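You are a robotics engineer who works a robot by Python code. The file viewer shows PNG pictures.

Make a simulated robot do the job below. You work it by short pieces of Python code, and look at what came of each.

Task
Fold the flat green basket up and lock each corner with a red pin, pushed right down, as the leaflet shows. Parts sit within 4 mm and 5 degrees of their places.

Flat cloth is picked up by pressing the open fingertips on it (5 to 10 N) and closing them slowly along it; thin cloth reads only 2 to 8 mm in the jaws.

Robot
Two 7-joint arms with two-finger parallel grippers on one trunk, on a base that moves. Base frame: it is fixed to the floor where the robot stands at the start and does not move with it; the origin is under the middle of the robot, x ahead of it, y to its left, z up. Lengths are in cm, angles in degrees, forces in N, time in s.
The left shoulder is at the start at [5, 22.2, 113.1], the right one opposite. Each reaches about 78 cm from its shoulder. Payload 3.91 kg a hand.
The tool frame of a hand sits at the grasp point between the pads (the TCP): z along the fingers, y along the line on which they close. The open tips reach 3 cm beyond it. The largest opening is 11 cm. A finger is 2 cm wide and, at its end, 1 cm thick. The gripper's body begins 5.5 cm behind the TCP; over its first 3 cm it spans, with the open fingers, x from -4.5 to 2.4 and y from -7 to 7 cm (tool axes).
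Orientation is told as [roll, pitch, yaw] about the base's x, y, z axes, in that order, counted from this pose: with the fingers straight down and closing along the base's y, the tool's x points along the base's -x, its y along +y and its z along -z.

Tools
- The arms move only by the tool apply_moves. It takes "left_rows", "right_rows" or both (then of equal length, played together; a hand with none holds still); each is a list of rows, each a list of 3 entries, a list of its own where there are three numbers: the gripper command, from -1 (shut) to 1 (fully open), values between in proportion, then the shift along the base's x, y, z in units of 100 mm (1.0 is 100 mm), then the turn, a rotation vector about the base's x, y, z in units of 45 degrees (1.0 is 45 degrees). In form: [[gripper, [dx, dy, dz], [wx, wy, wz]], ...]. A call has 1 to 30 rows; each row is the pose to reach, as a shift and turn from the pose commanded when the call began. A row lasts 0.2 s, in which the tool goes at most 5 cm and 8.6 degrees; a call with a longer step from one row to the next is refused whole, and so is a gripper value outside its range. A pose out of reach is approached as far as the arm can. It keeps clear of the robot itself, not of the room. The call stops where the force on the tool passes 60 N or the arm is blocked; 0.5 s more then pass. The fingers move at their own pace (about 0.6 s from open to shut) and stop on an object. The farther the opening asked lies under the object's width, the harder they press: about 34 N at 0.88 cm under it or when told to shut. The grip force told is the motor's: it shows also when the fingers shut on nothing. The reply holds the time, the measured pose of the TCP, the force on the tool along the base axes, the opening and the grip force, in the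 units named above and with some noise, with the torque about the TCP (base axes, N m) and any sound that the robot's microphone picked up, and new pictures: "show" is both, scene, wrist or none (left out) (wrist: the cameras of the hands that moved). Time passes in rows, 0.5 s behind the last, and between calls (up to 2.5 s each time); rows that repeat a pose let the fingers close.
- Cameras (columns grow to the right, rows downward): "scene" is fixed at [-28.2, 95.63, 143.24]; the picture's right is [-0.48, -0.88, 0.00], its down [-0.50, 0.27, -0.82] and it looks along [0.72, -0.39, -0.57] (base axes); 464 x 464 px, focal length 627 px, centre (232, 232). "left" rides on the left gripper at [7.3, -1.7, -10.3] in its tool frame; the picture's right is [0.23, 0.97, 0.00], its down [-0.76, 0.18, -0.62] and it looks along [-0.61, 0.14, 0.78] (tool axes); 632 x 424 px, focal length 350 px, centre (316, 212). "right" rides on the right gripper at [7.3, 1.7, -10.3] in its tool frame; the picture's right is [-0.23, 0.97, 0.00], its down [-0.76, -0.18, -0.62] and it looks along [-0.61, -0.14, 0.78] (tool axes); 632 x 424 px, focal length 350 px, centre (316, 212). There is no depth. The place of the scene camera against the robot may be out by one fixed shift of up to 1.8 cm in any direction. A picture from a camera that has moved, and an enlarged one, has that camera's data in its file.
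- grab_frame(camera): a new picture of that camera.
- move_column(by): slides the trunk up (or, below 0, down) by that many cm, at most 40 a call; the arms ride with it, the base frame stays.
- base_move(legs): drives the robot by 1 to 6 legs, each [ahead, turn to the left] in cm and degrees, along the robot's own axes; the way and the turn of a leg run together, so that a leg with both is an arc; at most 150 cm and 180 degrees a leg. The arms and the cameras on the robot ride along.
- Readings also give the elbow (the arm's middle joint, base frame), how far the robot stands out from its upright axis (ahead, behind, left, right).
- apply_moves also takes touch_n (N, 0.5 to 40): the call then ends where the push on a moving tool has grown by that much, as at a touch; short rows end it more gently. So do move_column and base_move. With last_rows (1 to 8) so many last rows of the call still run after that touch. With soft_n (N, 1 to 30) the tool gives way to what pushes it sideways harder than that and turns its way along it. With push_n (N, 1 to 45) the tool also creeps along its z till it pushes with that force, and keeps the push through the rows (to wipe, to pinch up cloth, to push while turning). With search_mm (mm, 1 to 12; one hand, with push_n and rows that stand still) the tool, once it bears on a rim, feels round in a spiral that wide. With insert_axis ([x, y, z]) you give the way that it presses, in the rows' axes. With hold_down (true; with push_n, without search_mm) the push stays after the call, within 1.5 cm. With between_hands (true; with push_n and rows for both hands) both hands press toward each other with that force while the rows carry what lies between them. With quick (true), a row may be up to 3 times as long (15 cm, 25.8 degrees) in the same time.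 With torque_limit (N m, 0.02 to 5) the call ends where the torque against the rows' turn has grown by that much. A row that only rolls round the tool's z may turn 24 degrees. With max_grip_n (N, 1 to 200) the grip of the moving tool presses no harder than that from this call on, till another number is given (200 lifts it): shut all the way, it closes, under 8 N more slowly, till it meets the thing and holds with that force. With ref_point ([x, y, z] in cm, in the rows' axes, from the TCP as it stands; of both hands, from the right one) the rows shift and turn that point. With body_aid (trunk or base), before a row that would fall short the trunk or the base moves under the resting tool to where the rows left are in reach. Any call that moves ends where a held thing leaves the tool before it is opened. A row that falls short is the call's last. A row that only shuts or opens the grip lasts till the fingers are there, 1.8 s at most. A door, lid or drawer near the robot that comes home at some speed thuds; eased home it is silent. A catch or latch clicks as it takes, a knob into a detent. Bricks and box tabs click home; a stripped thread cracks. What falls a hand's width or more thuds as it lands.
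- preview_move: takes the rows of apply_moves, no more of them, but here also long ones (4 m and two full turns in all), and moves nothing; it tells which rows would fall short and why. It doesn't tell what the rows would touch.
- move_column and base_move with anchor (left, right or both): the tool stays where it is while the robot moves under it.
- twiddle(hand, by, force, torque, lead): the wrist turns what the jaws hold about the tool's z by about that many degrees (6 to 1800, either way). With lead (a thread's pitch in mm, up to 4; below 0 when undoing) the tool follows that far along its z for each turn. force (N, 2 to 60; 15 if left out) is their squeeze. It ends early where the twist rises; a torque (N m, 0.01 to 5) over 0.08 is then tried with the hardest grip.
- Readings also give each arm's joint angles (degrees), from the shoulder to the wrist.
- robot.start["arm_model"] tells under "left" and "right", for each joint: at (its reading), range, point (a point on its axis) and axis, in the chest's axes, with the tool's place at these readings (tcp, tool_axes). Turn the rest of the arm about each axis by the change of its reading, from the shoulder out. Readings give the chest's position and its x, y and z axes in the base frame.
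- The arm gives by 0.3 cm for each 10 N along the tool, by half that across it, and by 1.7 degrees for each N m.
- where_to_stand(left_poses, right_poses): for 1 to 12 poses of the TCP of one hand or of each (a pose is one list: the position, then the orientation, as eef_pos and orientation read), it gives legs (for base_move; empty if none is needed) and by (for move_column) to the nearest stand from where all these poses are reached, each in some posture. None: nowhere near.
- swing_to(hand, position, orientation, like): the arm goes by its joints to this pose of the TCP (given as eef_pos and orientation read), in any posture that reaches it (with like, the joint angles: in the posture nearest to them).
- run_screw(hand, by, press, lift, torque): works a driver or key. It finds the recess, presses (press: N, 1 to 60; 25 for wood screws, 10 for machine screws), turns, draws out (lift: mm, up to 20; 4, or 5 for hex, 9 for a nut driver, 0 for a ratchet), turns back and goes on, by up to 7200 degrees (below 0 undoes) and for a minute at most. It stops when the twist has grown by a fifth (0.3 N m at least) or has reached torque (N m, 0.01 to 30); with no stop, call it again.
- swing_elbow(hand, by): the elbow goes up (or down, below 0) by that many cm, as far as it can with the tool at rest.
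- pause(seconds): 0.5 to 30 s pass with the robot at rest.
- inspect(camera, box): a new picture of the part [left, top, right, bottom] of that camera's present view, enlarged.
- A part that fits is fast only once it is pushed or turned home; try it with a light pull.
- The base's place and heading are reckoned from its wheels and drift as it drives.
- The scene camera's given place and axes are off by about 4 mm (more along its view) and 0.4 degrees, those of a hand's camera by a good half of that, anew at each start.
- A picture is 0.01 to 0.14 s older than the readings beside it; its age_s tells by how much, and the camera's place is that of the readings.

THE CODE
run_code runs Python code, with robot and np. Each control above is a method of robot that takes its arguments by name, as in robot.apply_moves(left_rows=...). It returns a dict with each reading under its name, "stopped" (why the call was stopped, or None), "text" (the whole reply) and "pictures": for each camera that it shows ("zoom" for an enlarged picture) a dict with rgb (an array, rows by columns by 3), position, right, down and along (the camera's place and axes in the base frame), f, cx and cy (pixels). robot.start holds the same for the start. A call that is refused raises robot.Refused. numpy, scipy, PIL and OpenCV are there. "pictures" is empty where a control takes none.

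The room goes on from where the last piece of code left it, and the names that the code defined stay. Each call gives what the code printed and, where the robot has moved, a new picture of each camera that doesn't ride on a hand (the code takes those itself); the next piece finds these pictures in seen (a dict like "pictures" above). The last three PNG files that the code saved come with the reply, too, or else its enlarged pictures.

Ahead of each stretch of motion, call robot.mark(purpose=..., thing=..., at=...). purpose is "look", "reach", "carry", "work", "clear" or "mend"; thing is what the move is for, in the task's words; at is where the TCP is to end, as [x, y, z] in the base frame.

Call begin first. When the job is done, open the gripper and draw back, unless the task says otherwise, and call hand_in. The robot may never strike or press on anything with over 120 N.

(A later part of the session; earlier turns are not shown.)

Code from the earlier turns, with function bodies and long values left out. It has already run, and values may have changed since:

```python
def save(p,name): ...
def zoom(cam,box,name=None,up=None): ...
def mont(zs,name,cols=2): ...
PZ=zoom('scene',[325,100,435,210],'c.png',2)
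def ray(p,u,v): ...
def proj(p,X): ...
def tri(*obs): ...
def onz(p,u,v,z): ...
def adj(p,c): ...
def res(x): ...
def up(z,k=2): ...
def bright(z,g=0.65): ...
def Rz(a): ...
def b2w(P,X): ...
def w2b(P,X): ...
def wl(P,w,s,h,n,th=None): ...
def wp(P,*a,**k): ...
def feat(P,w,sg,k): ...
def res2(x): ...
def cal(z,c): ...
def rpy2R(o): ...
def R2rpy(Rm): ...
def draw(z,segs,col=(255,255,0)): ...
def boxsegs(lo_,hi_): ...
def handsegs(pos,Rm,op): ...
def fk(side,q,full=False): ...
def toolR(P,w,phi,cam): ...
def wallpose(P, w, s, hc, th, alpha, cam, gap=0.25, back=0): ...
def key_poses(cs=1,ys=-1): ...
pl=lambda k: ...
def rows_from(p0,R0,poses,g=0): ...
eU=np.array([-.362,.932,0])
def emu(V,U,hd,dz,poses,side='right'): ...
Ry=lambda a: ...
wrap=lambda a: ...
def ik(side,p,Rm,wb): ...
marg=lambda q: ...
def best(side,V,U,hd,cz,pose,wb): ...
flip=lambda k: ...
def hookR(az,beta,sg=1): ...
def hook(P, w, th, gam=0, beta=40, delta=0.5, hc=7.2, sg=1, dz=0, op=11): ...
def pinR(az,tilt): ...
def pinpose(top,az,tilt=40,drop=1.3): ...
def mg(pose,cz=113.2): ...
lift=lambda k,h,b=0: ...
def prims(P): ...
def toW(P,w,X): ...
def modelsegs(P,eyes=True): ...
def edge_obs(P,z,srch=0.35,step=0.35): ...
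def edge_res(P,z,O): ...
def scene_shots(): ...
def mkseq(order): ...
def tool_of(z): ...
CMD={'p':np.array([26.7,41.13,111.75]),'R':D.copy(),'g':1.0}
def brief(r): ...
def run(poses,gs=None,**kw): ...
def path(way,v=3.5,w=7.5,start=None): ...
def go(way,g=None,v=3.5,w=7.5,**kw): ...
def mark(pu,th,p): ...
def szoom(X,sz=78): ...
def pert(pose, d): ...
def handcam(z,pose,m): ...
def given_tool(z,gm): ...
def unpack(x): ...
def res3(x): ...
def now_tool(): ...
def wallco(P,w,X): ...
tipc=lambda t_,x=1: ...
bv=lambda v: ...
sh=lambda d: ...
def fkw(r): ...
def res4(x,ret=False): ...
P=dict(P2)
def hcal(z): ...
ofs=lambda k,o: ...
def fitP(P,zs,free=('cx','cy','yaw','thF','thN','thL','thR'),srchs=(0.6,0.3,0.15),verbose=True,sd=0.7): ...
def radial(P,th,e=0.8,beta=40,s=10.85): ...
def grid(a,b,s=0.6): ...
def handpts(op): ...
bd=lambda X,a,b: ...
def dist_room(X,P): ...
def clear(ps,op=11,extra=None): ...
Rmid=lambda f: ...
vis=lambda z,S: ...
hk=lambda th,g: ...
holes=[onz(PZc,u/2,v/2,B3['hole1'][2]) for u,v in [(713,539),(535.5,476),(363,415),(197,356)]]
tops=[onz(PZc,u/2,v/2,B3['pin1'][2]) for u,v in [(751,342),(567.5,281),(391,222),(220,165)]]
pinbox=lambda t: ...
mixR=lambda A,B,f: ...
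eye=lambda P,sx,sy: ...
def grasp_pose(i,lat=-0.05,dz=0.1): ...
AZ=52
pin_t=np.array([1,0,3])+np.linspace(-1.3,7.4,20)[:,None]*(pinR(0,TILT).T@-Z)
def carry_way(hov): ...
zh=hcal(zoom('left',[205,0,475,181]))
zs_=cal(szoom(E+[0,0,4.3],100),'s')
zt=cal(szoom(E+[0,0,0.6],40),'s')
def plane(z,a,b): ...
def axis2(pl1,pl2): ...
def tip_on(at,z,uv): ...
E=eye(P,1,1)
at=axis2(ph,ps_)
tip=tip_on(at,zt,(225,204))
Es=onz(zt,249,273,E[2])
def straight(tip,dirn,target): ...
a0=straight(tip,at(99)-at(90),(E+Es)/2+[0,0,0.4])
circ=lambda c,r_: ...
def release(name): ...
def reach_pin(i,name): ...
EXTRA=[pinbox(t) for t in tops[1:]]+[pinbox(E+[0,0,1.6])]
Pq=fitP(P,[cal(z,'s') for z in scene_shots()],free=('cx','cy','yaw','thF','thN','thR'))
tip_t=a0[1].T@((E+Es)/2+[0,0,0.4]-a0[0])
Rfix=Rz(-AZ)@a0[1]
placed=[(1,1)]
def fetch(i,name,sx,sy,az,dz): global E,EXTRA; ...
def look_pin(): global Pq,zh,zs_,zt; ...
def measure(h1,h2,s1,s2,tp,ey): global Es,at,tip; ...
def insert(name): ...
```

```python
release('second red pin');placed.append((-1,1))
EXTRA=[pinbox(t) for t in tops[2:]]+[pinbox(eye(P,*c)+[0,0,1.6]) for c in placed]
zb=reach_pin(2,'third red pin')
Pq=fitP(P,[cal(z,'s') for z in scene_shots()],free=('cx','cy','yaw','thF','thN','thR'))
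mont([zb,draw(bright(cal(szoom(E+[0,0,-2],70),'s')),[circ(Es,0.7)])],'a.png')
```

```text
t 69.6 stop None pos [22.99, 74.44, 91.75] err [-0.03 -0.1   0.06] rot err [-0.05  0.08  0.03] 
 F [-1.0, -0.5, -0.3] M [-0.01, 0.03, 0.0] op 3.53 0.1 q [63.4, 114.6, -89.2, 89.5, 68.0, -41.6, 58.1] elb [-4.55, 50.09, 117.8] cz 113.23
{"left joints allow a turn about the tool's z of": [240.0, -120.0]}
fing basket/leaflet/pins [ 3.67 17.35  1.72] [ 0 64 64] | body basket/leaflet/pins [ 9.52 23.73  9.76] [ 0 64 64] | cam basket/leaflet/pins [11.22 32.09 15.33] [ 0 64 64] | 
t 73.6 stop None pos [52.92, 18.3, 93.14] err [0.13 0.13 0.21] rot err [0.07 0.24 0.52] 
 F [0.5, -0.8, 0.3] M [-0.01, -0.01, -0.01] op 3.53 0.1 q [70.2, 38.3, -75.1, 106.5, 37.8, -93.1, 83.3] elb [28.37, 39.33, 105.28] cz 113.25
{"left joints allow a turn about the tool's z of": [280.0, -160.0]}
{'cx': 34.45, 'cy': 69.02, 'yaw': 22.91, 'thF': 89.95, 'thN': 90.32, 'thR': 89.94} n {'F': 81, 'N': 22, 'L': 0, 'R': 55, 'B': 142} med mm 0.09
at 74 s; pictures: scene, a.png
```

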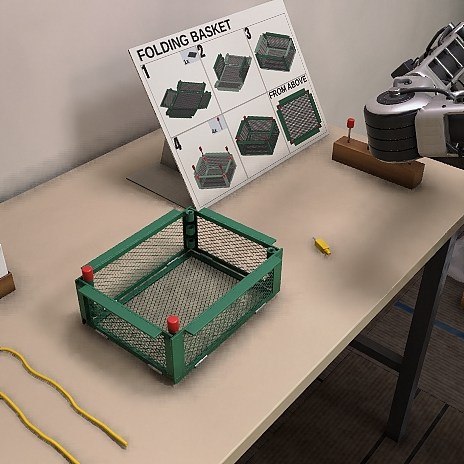

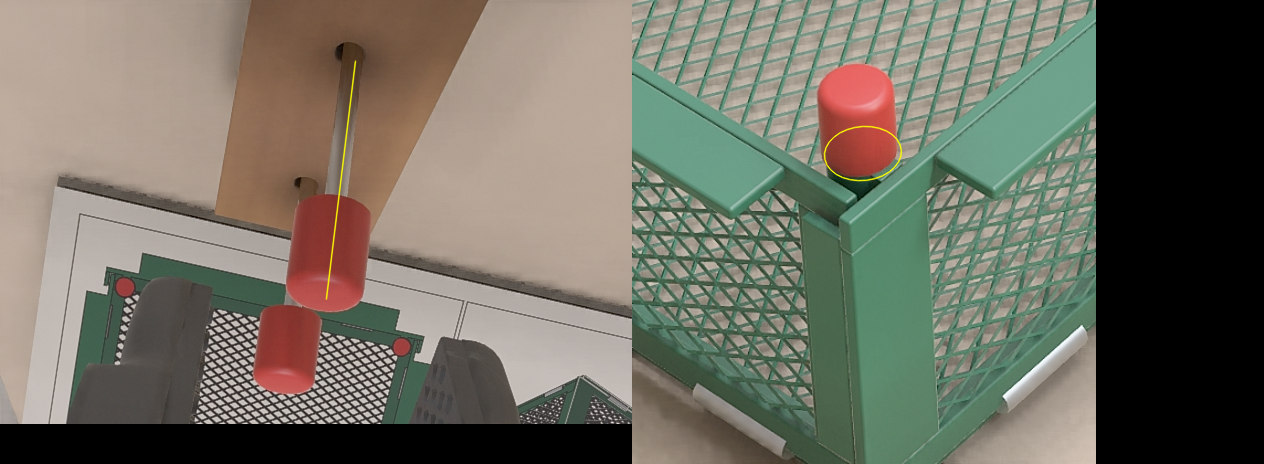

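```python
P.update({k:Pq[k] for k in('cx','cy','yaw')})
tip_t=tip_t+Rfix.T@[-0.1,0,0.1]
r=fetch(2,'third red pin',1,-1,45,-0.03);look_pin()
```

```text
t 75.3 stop None pos [54.41, 18.89, 90.73] err [0.02 0.1  0.13] rot err [0.11 0.15 0.22] 
 F [1.0, -0.4, 0.4] M [-0.01, 0.0, -0.01] op 1.23 34.2 q [68.0, 38.0, -75.9, 102.2, 35.7, -88.6, 82.1] elb [28.06, 38.83, 104.33] cz 113.25
{"left joints allow a turn about the tool's z of": [280.0, -160.0]}
fing basket/leaflet/pins [ 8.15 14.31  5.25] [46 39  0] | body basket/leaflet/pins [14.17 16.97 13.77] [46 46  0] | cam basket/leaflet/pins [13.84 25.83 19.02] [46 46  0] | held basket/leaflet/pins [ 0.76 12.37  3.56] [46 37  0] | 
t 79.5 stop None pos [44.88, 62.05, 99.83] err [-0.1   0.09  0.11] rot err [ 0.05 -0.11  0.35] 
 F [0.5, 0.2, -0.1] M [0.01, 0.0, 0.04] op 1.24 34.0 q [65.9, 87.2, -61.1, 87.5, 61.3, -69.8, 48.9] elb [8.21, 51.96, 112.55] cz 113.07
{"left joints allow a turn about the tool's z of": [220.0, -120.0]}
{'cx': 34.45, 'cy': 69.03, 'yaw': 22.89} n {'F': 80, 'N': 23, 'L': 0, 'R': 56, 'B': 71} med mm 0.12
at 80 s; pictures: scene, a.png
```

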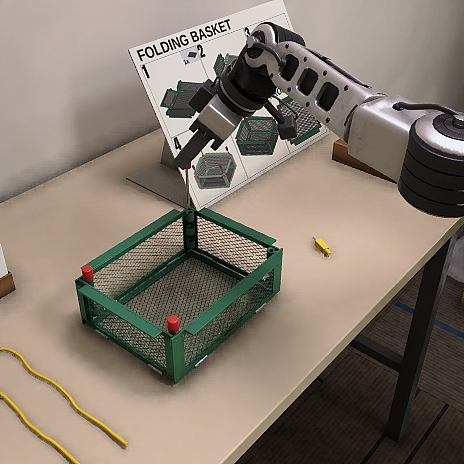

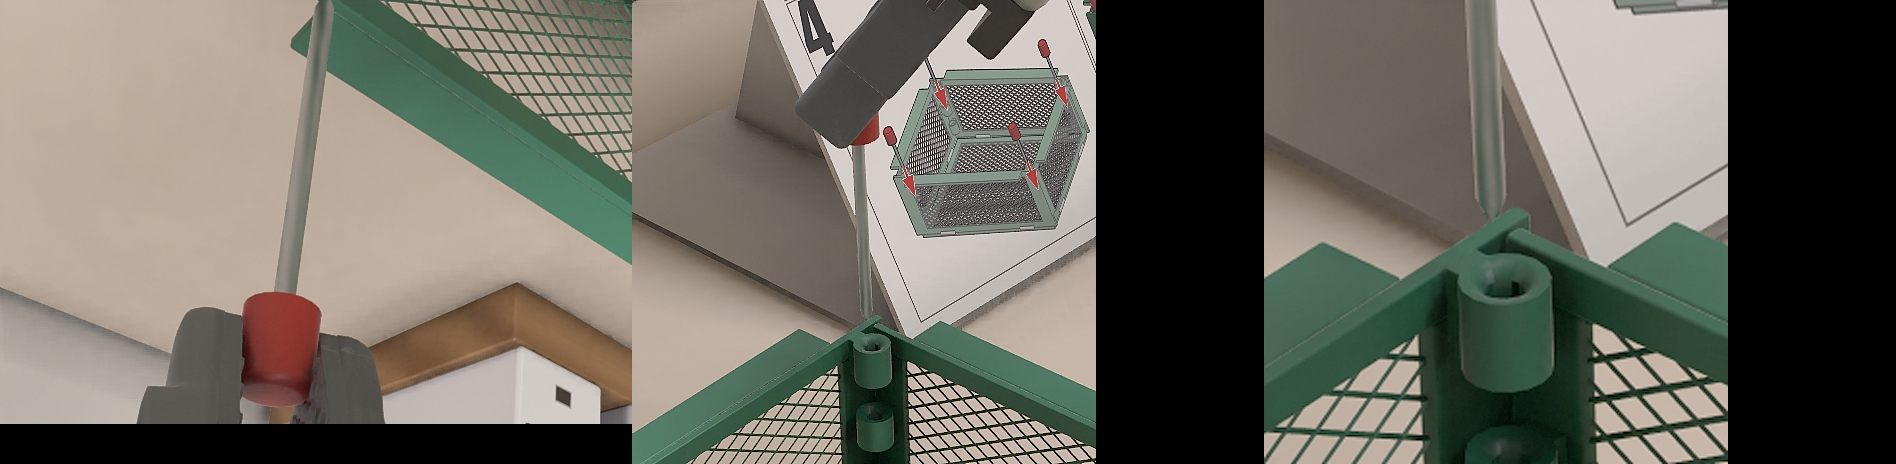

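```python
measure((285.5,286),(324.5,8),(227.5,150),(234.5,305),(228,219),(241,279))
print(onz(zh,289,45,E[2])-wp(P,'F',-P['fl'],P['H'],-P['fd']),axis2(plane(zh,(285.5,286),(324.5,8)),plane(zt,(218,3),(227,195)))(tip[2])-Es)
```

```text
eye [45.51 62.66 88.56] [45.52 62.64 88.56] tip [0.09 0.11 0.93] at head [0.19 0.1  9.  ] finger corner [0.13 0.05 8.16]
[ 0.04 -0.14  0.02] [0.09 0.11 0.93]
at 80 s; pictures: none, as the robot has not moved
```

```python
tip=tip+[-0.08,0.04,0]
r=insert('third red pin')
```

```text
t 83.3 stop None pos [44.93, 61.91, 91.83] err [0.09 0.08 0.08] rot err [0.2  0.1  0.17] 
 F [0.0, -0.1, 0.7] M [0.03, 0.01, 0.01] op 1.23 34.3 q [57.2, 86.5, -66.7, 87.1, 57.5, -56.9, 56.9] elb [8.45, 51.76, 111.8] cz 113.07
{"left joints allow a turn about the tool's z of": [230.0, -110.0]}
t 83.8 stop None pos [44.81, 61.85, 91.7] err [-0.03  0.02  0.28] rot err [ 0.42 -0.24  0.01] 
 F [-0.9, 0.4, 7.1] M [0.07, 0.0, 0.01] op 1.23 34.1 q [57.0, 86.7, -66.8, 87.4, 57.1, -56.5, 57.5] elb [8.52, 51.59, 111.81] cz 113.02
{"left joints allow a turn about the tool's z of": [230.0, -110.0]}
at 84 s; pictures: scene, a.png
```

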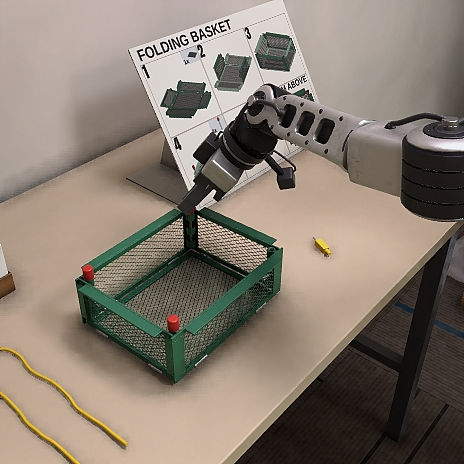

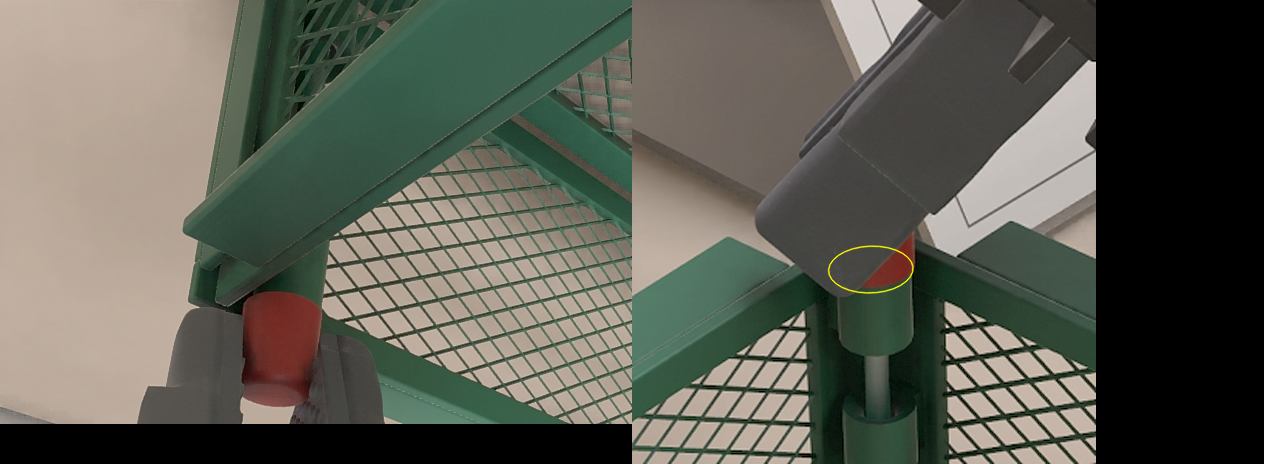

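```python
release('third red pin');placed.append((1,-1))
EXTRA=[pinbox(t) for t in tops[3:]]+[pinbox(eye(P,*c)+[0,0,1.6]) for c in placed]
zb=reach_pin(3,'fourth red pin')
Pq=fitP(P,[cal(z,'s') for z in scene_shots()],free=('cx','cy','yaw','thF','thN','thR'))
mont([zb,bright(cal(szoom(E+[0,0,-3],80),'s'))],'a.png')
```

```text
t 84.6 stop None pos [44.75, 61.91, 91.71] err [-0.09  0.08  0.03] rot err [-0.17  0.02 -0.07] 
 F [0.5, -0.3, 0.1] M [0.02, -0.02, -0.01] op 3.63 0.0 q [57.0, 86.7, -66.8, 87.3, 57.6, -56.6, 57.2] elb [8.52, 51.59, 111.81] cz 113.0
{"left joints allow a turn about the tool's z of": [230.0, -110.0]}
fing basket/leaflet/pins [ 3.73 13.07  1.72] [ 0  5 44] | body basket/leaflet/pins [ 9.65 16.69  9.76] [ 0  0 44] | cam basket/leaflet/pins [ 9.87 25.57 15.32] [ 0  0 44] | 
t 87.6 stop None pos [57.01, 19.59, 93.02] err [-0.   -0.2   0.09] rot err [0.22 0.09 0.38] 
 F [-0.8, -0.5, 0.4] M [-0.02, 0.01, -0.01] op 3.63 0.1 q [70.9, 36.4, -73.7, 96.2, 38.1, -87.8, 76.7] elb [28.85, 38.19, 105.65] cz 113.03
{"left joints allow a turn about the tool's z of": [270.0, -160.0]}
{'cx': 34.52, 'cy': 68.95, 'yaw': 22.8, 'thF': 89.89, 'thN': 90.42, 'thR': 89.91} n {'F': 77, 'N': 23, 'L': 0, 'R': 54, 'B': 142} med mm 0.09
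at 88 s; pictures: scene, a.png
```

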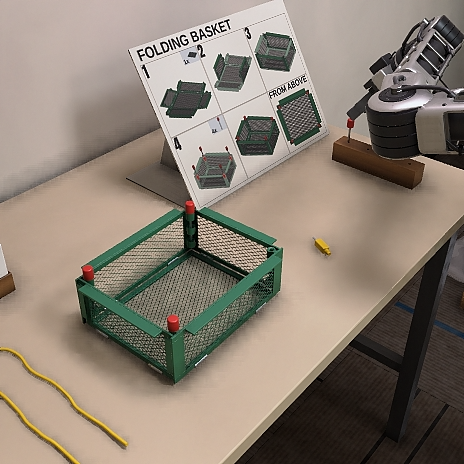

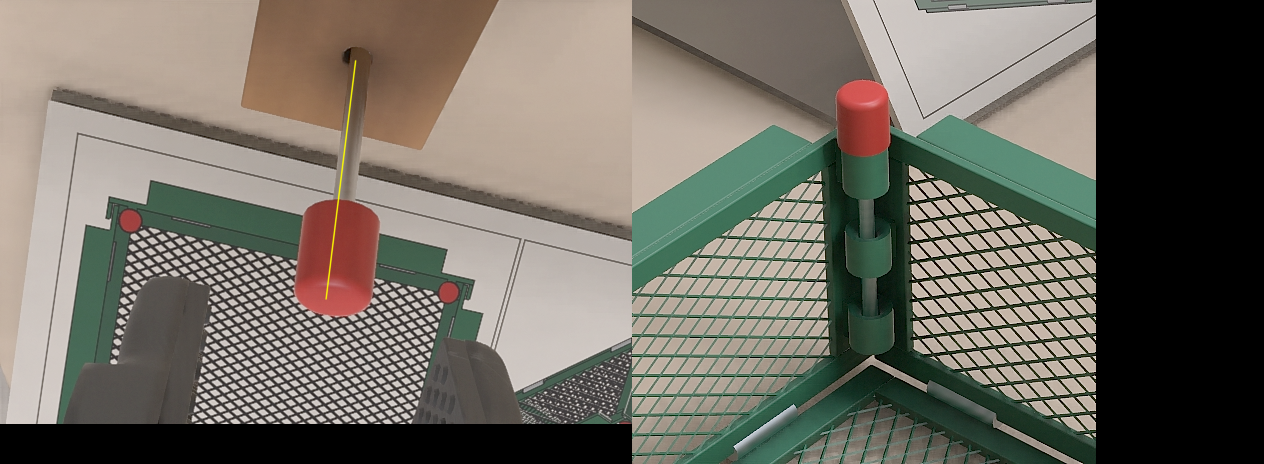

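```python
P.update({k:Pq[k] for k in('cx','cy','yaw')})
holes[3]=holes[3]+eU*0.11
r=fetch(3,'fourth red pin',-1,-1,52,0.07);look_pin()
```

```text
t 89.2 stop None pos [58.52, 20.27, 90.69] err [-0.06 -0.24 -0.01] rot err [0.19 0.18 0.18] 
 F [0.1, -0.4, 0.1] M [0.0, 0.01, 0.02] op 1.24 34.4 q [69.8, 35.8, -75.5, 91.5, 37.1, -82.8, 75.9] elb [29.13, 37.96, 104.93] cz 113.09
{"left joints allow a turn about the tool's z of": [270.0, -160.0]}
fing basket/leaflet/pins [ 8.15 13.41 14.36] [47  0 47] | body basket/leaflet/pins [14.82 19.77 21.03] [47  0 47] | cam basket/leaflet/pins [17.75 28.12 28.18] [47  0 47] | held basket/leaflet/pins [ 0.76 10.7  13.88] [47  0 42] | 
t 93.1 stop None pos [30.93, 55.63, 99.87] err [ 0.02 -0.2   0.15] rot err [ 0.17  0.02 -0.03] 
 F [-1.2, -0.1, 0.2] M [0.01, -0.02, 0.0] op 1.22 33.6 q [69.6, 113.8, -71.8, 123.8, 61.7, -70.8, 70.2] elb [-4.37, 50.31, 117.23] cz 113.13
{"left joints allow a turn about the tool's z of": [270.0, -100.0]}
{'cx': 34.53, 'cy': 68.95, 'yaw': 22.79} n {'F': 77, 'N': 23, 'L': 0, 'R': 51, 'B': 94} med mm 0.12
at 93 s; pictures: scene, a.png
```

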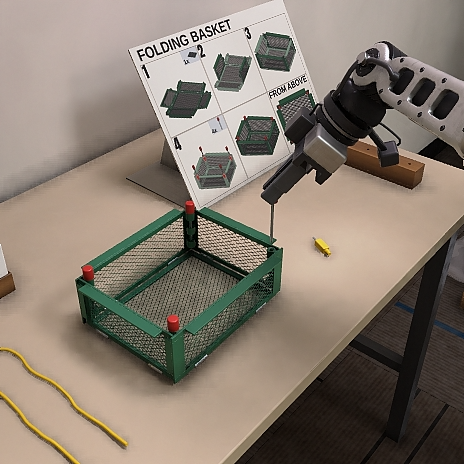

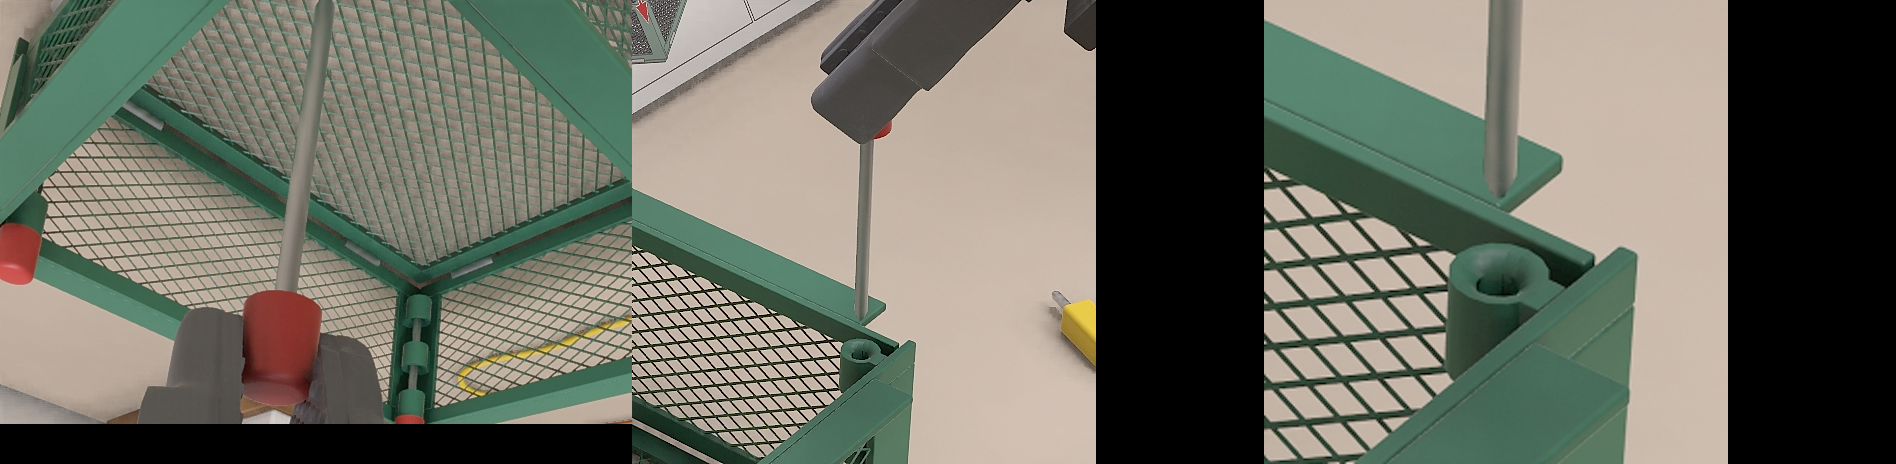

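```python
measure((286.5,285),(324,8),(235,148),(229,305),(236,201),(236,274))
assert np.linalg.norm((tip-Es)[:2])<0.3
r=insert('fourth red pin')
```

```text
eye [31.36 56.58 88.56] [31.39 56.58 88.56] tip [0.04 0.05 1.1 ] at head [0.12 0.11 9.  ] finger corner [0.09 0.05 8.16]
t 96.9 stop None pos [30.69, 55.68, 91.87] err [-0.05 -0.02  0.12] rot err [-0.12  0.01  0.06] 
 F [0.4, -0.3, -0.1] M [-0.03, 0.02, 0.01] op 1.23 33.7 q [64.5, 111.1, -84.8, 123.4, 47.2, -59.2, 83.0] elb [-3.14, 50.85, 117.3] cz 113.13
{"left joints allow a turn about the tool's z of": [340.0, -100.0]}
t 97.5 stop None pos [30.69, 55.64, 91.85] err [-0.05 -0.06  0.43] rot err [ 0.19 -0.23  0.16] 
 F [0.3, 1.3, 7.4] M [0.04, 0.01, 0.03] op 1.22 34.1 q [64.4, 111.0, -85.1, 123.4, 46.6, -59.0, 83.5] elb [-3.14, 50.85, 117.3] cz 113.17
{"left joints allow a turn about the tool's z of": [340.0, -100.0]}
at 98 s; pictures: scene, a.png
```

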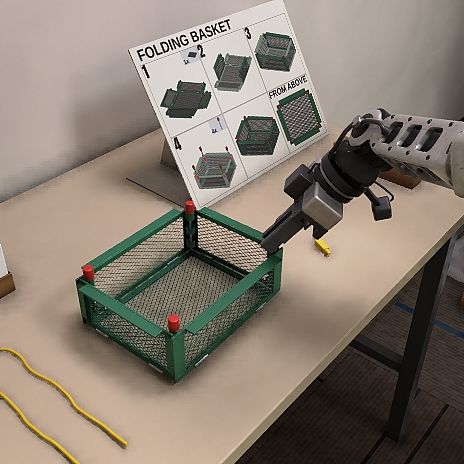

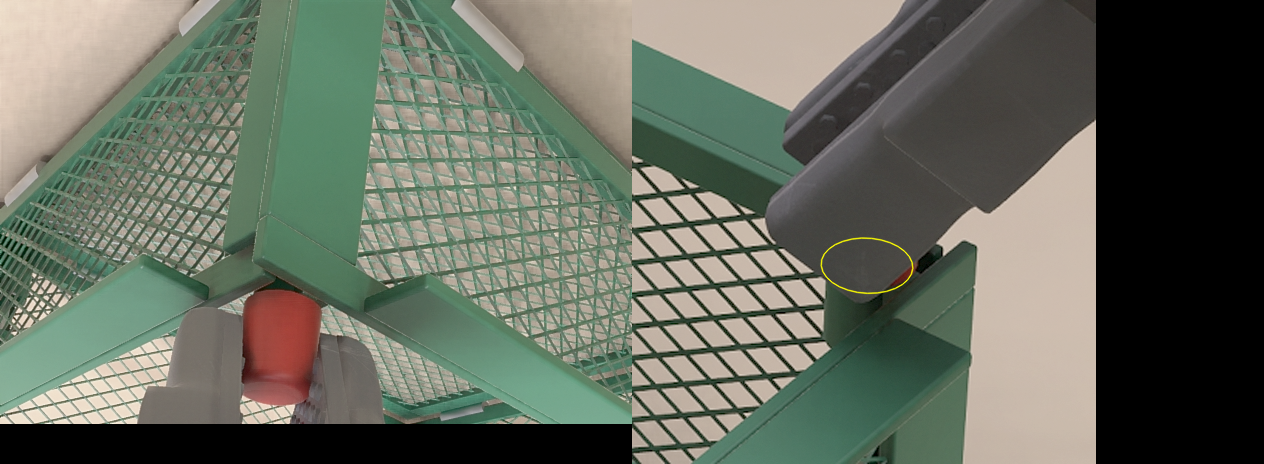

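```python
release('fourth red pin');placed.append((-1,-1))
a=sh(-CMD['R'][:,2]*3.2+[0,0,0.8]);end=(CMD['p']+[-2,-7,14],pinR(48,20))
mark('clear','green basket',end[0])
r=go([a,end],g=1.0,v=3)
Pq=fitP(P,[cal(z,'s') for z in scene_shots()],free=('cx','cy','yaw','thF','thN','thR'))
zs=[]
for c in placed:
    e=eye(Pq,*c);zs.append(draw(bright(cal(szoom(e+[0,0,-3],80),'s')),[circ(e+[0,0,1.8],0.7)]))
mont(zs,'a.png',2)
save(bright(up(robot.grab_frame(camera='left')['pictures']['left'])),'b.png')
mont([PZ,zoom('scene',[325,100,435,210])],'c.png')
```

```text
t 98.2 stop None pos [30.56, 55.6, 91.78] err [-0.18 -0.1   0.1 ] rot err [ 0.11 -0.17  0.06] 
 F [-0.5, -0.2, 0.0] M [-0.03, 0.01, -0.04] op 3.63 0.2 q [64.4, 111.2, -85.2, 123.6, 46.4, -58.9, 83.7] elb [-3.12, 50.78, 117.3] cz 113.26
{"left joints allow a turn about the tool's z of": [340.0, -100.0]}
t 100.1 stop None pos [28.67, 48.78, 105.83] err [-0.07  0.08  0.15] rot err [ 0.01 -0.14  0.17] 
 F [-0.1, 0.1, -0.3] M [-0.03, 0.0, -0.02] op 10.98 0.1 q [72.3, 110.2, -53.9, 124.6, 88.0, -93.7, 63.7] elb [-2.98, 50.63, 116.6] cz 113.22
{"left joints allow a turn about the tool's z of": [230.0, -100.0]}
{'cx': 34.55, 'cy': 68.91, 'yaw': 22.95, 'thF': 89.87, 'thN': 90.32, 'thR': 90.0} n {'F': 77, 'N': 24, 'L': 0, 'R': 49, 'B': 110} med mm 0.1
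at 100 s; pictures: scene, a.png, b.png, c.png
```

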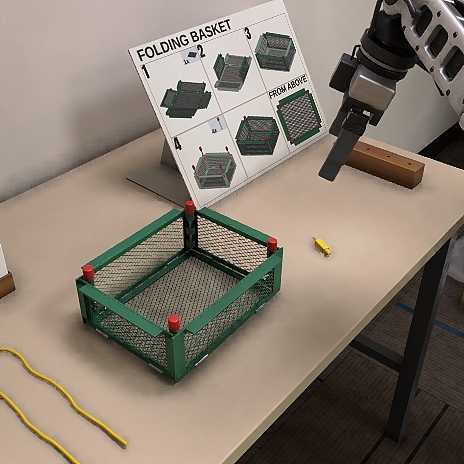

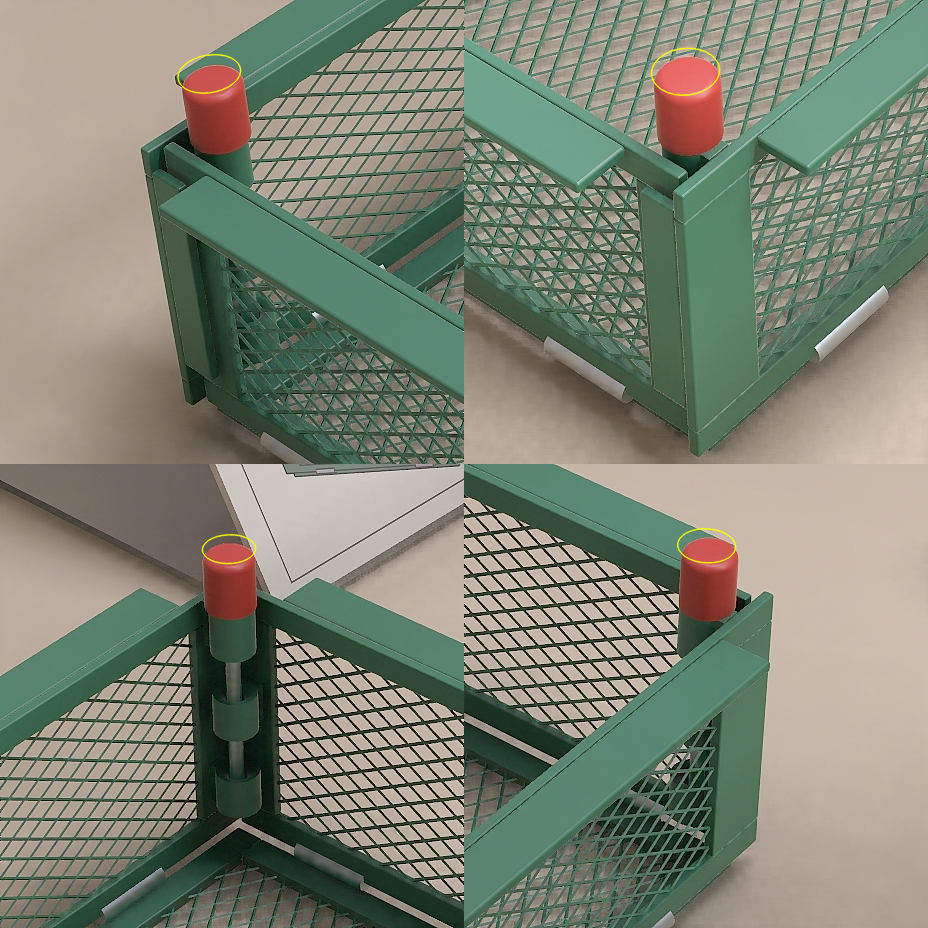

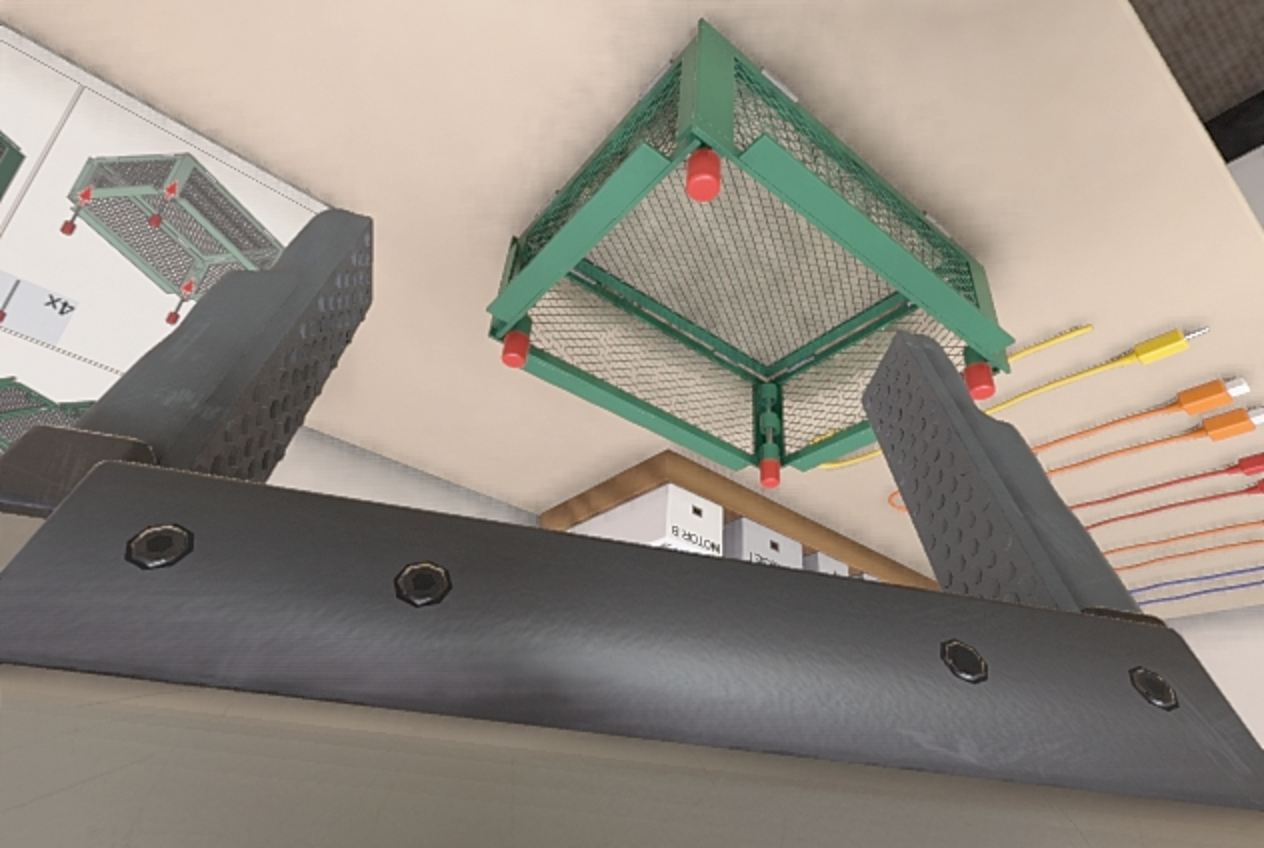

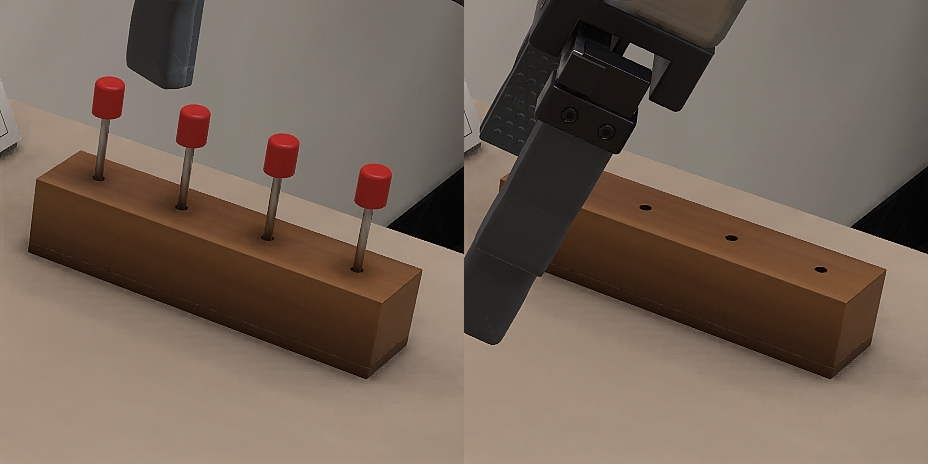

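Request:
hand_in()

```text
Handed in.
```

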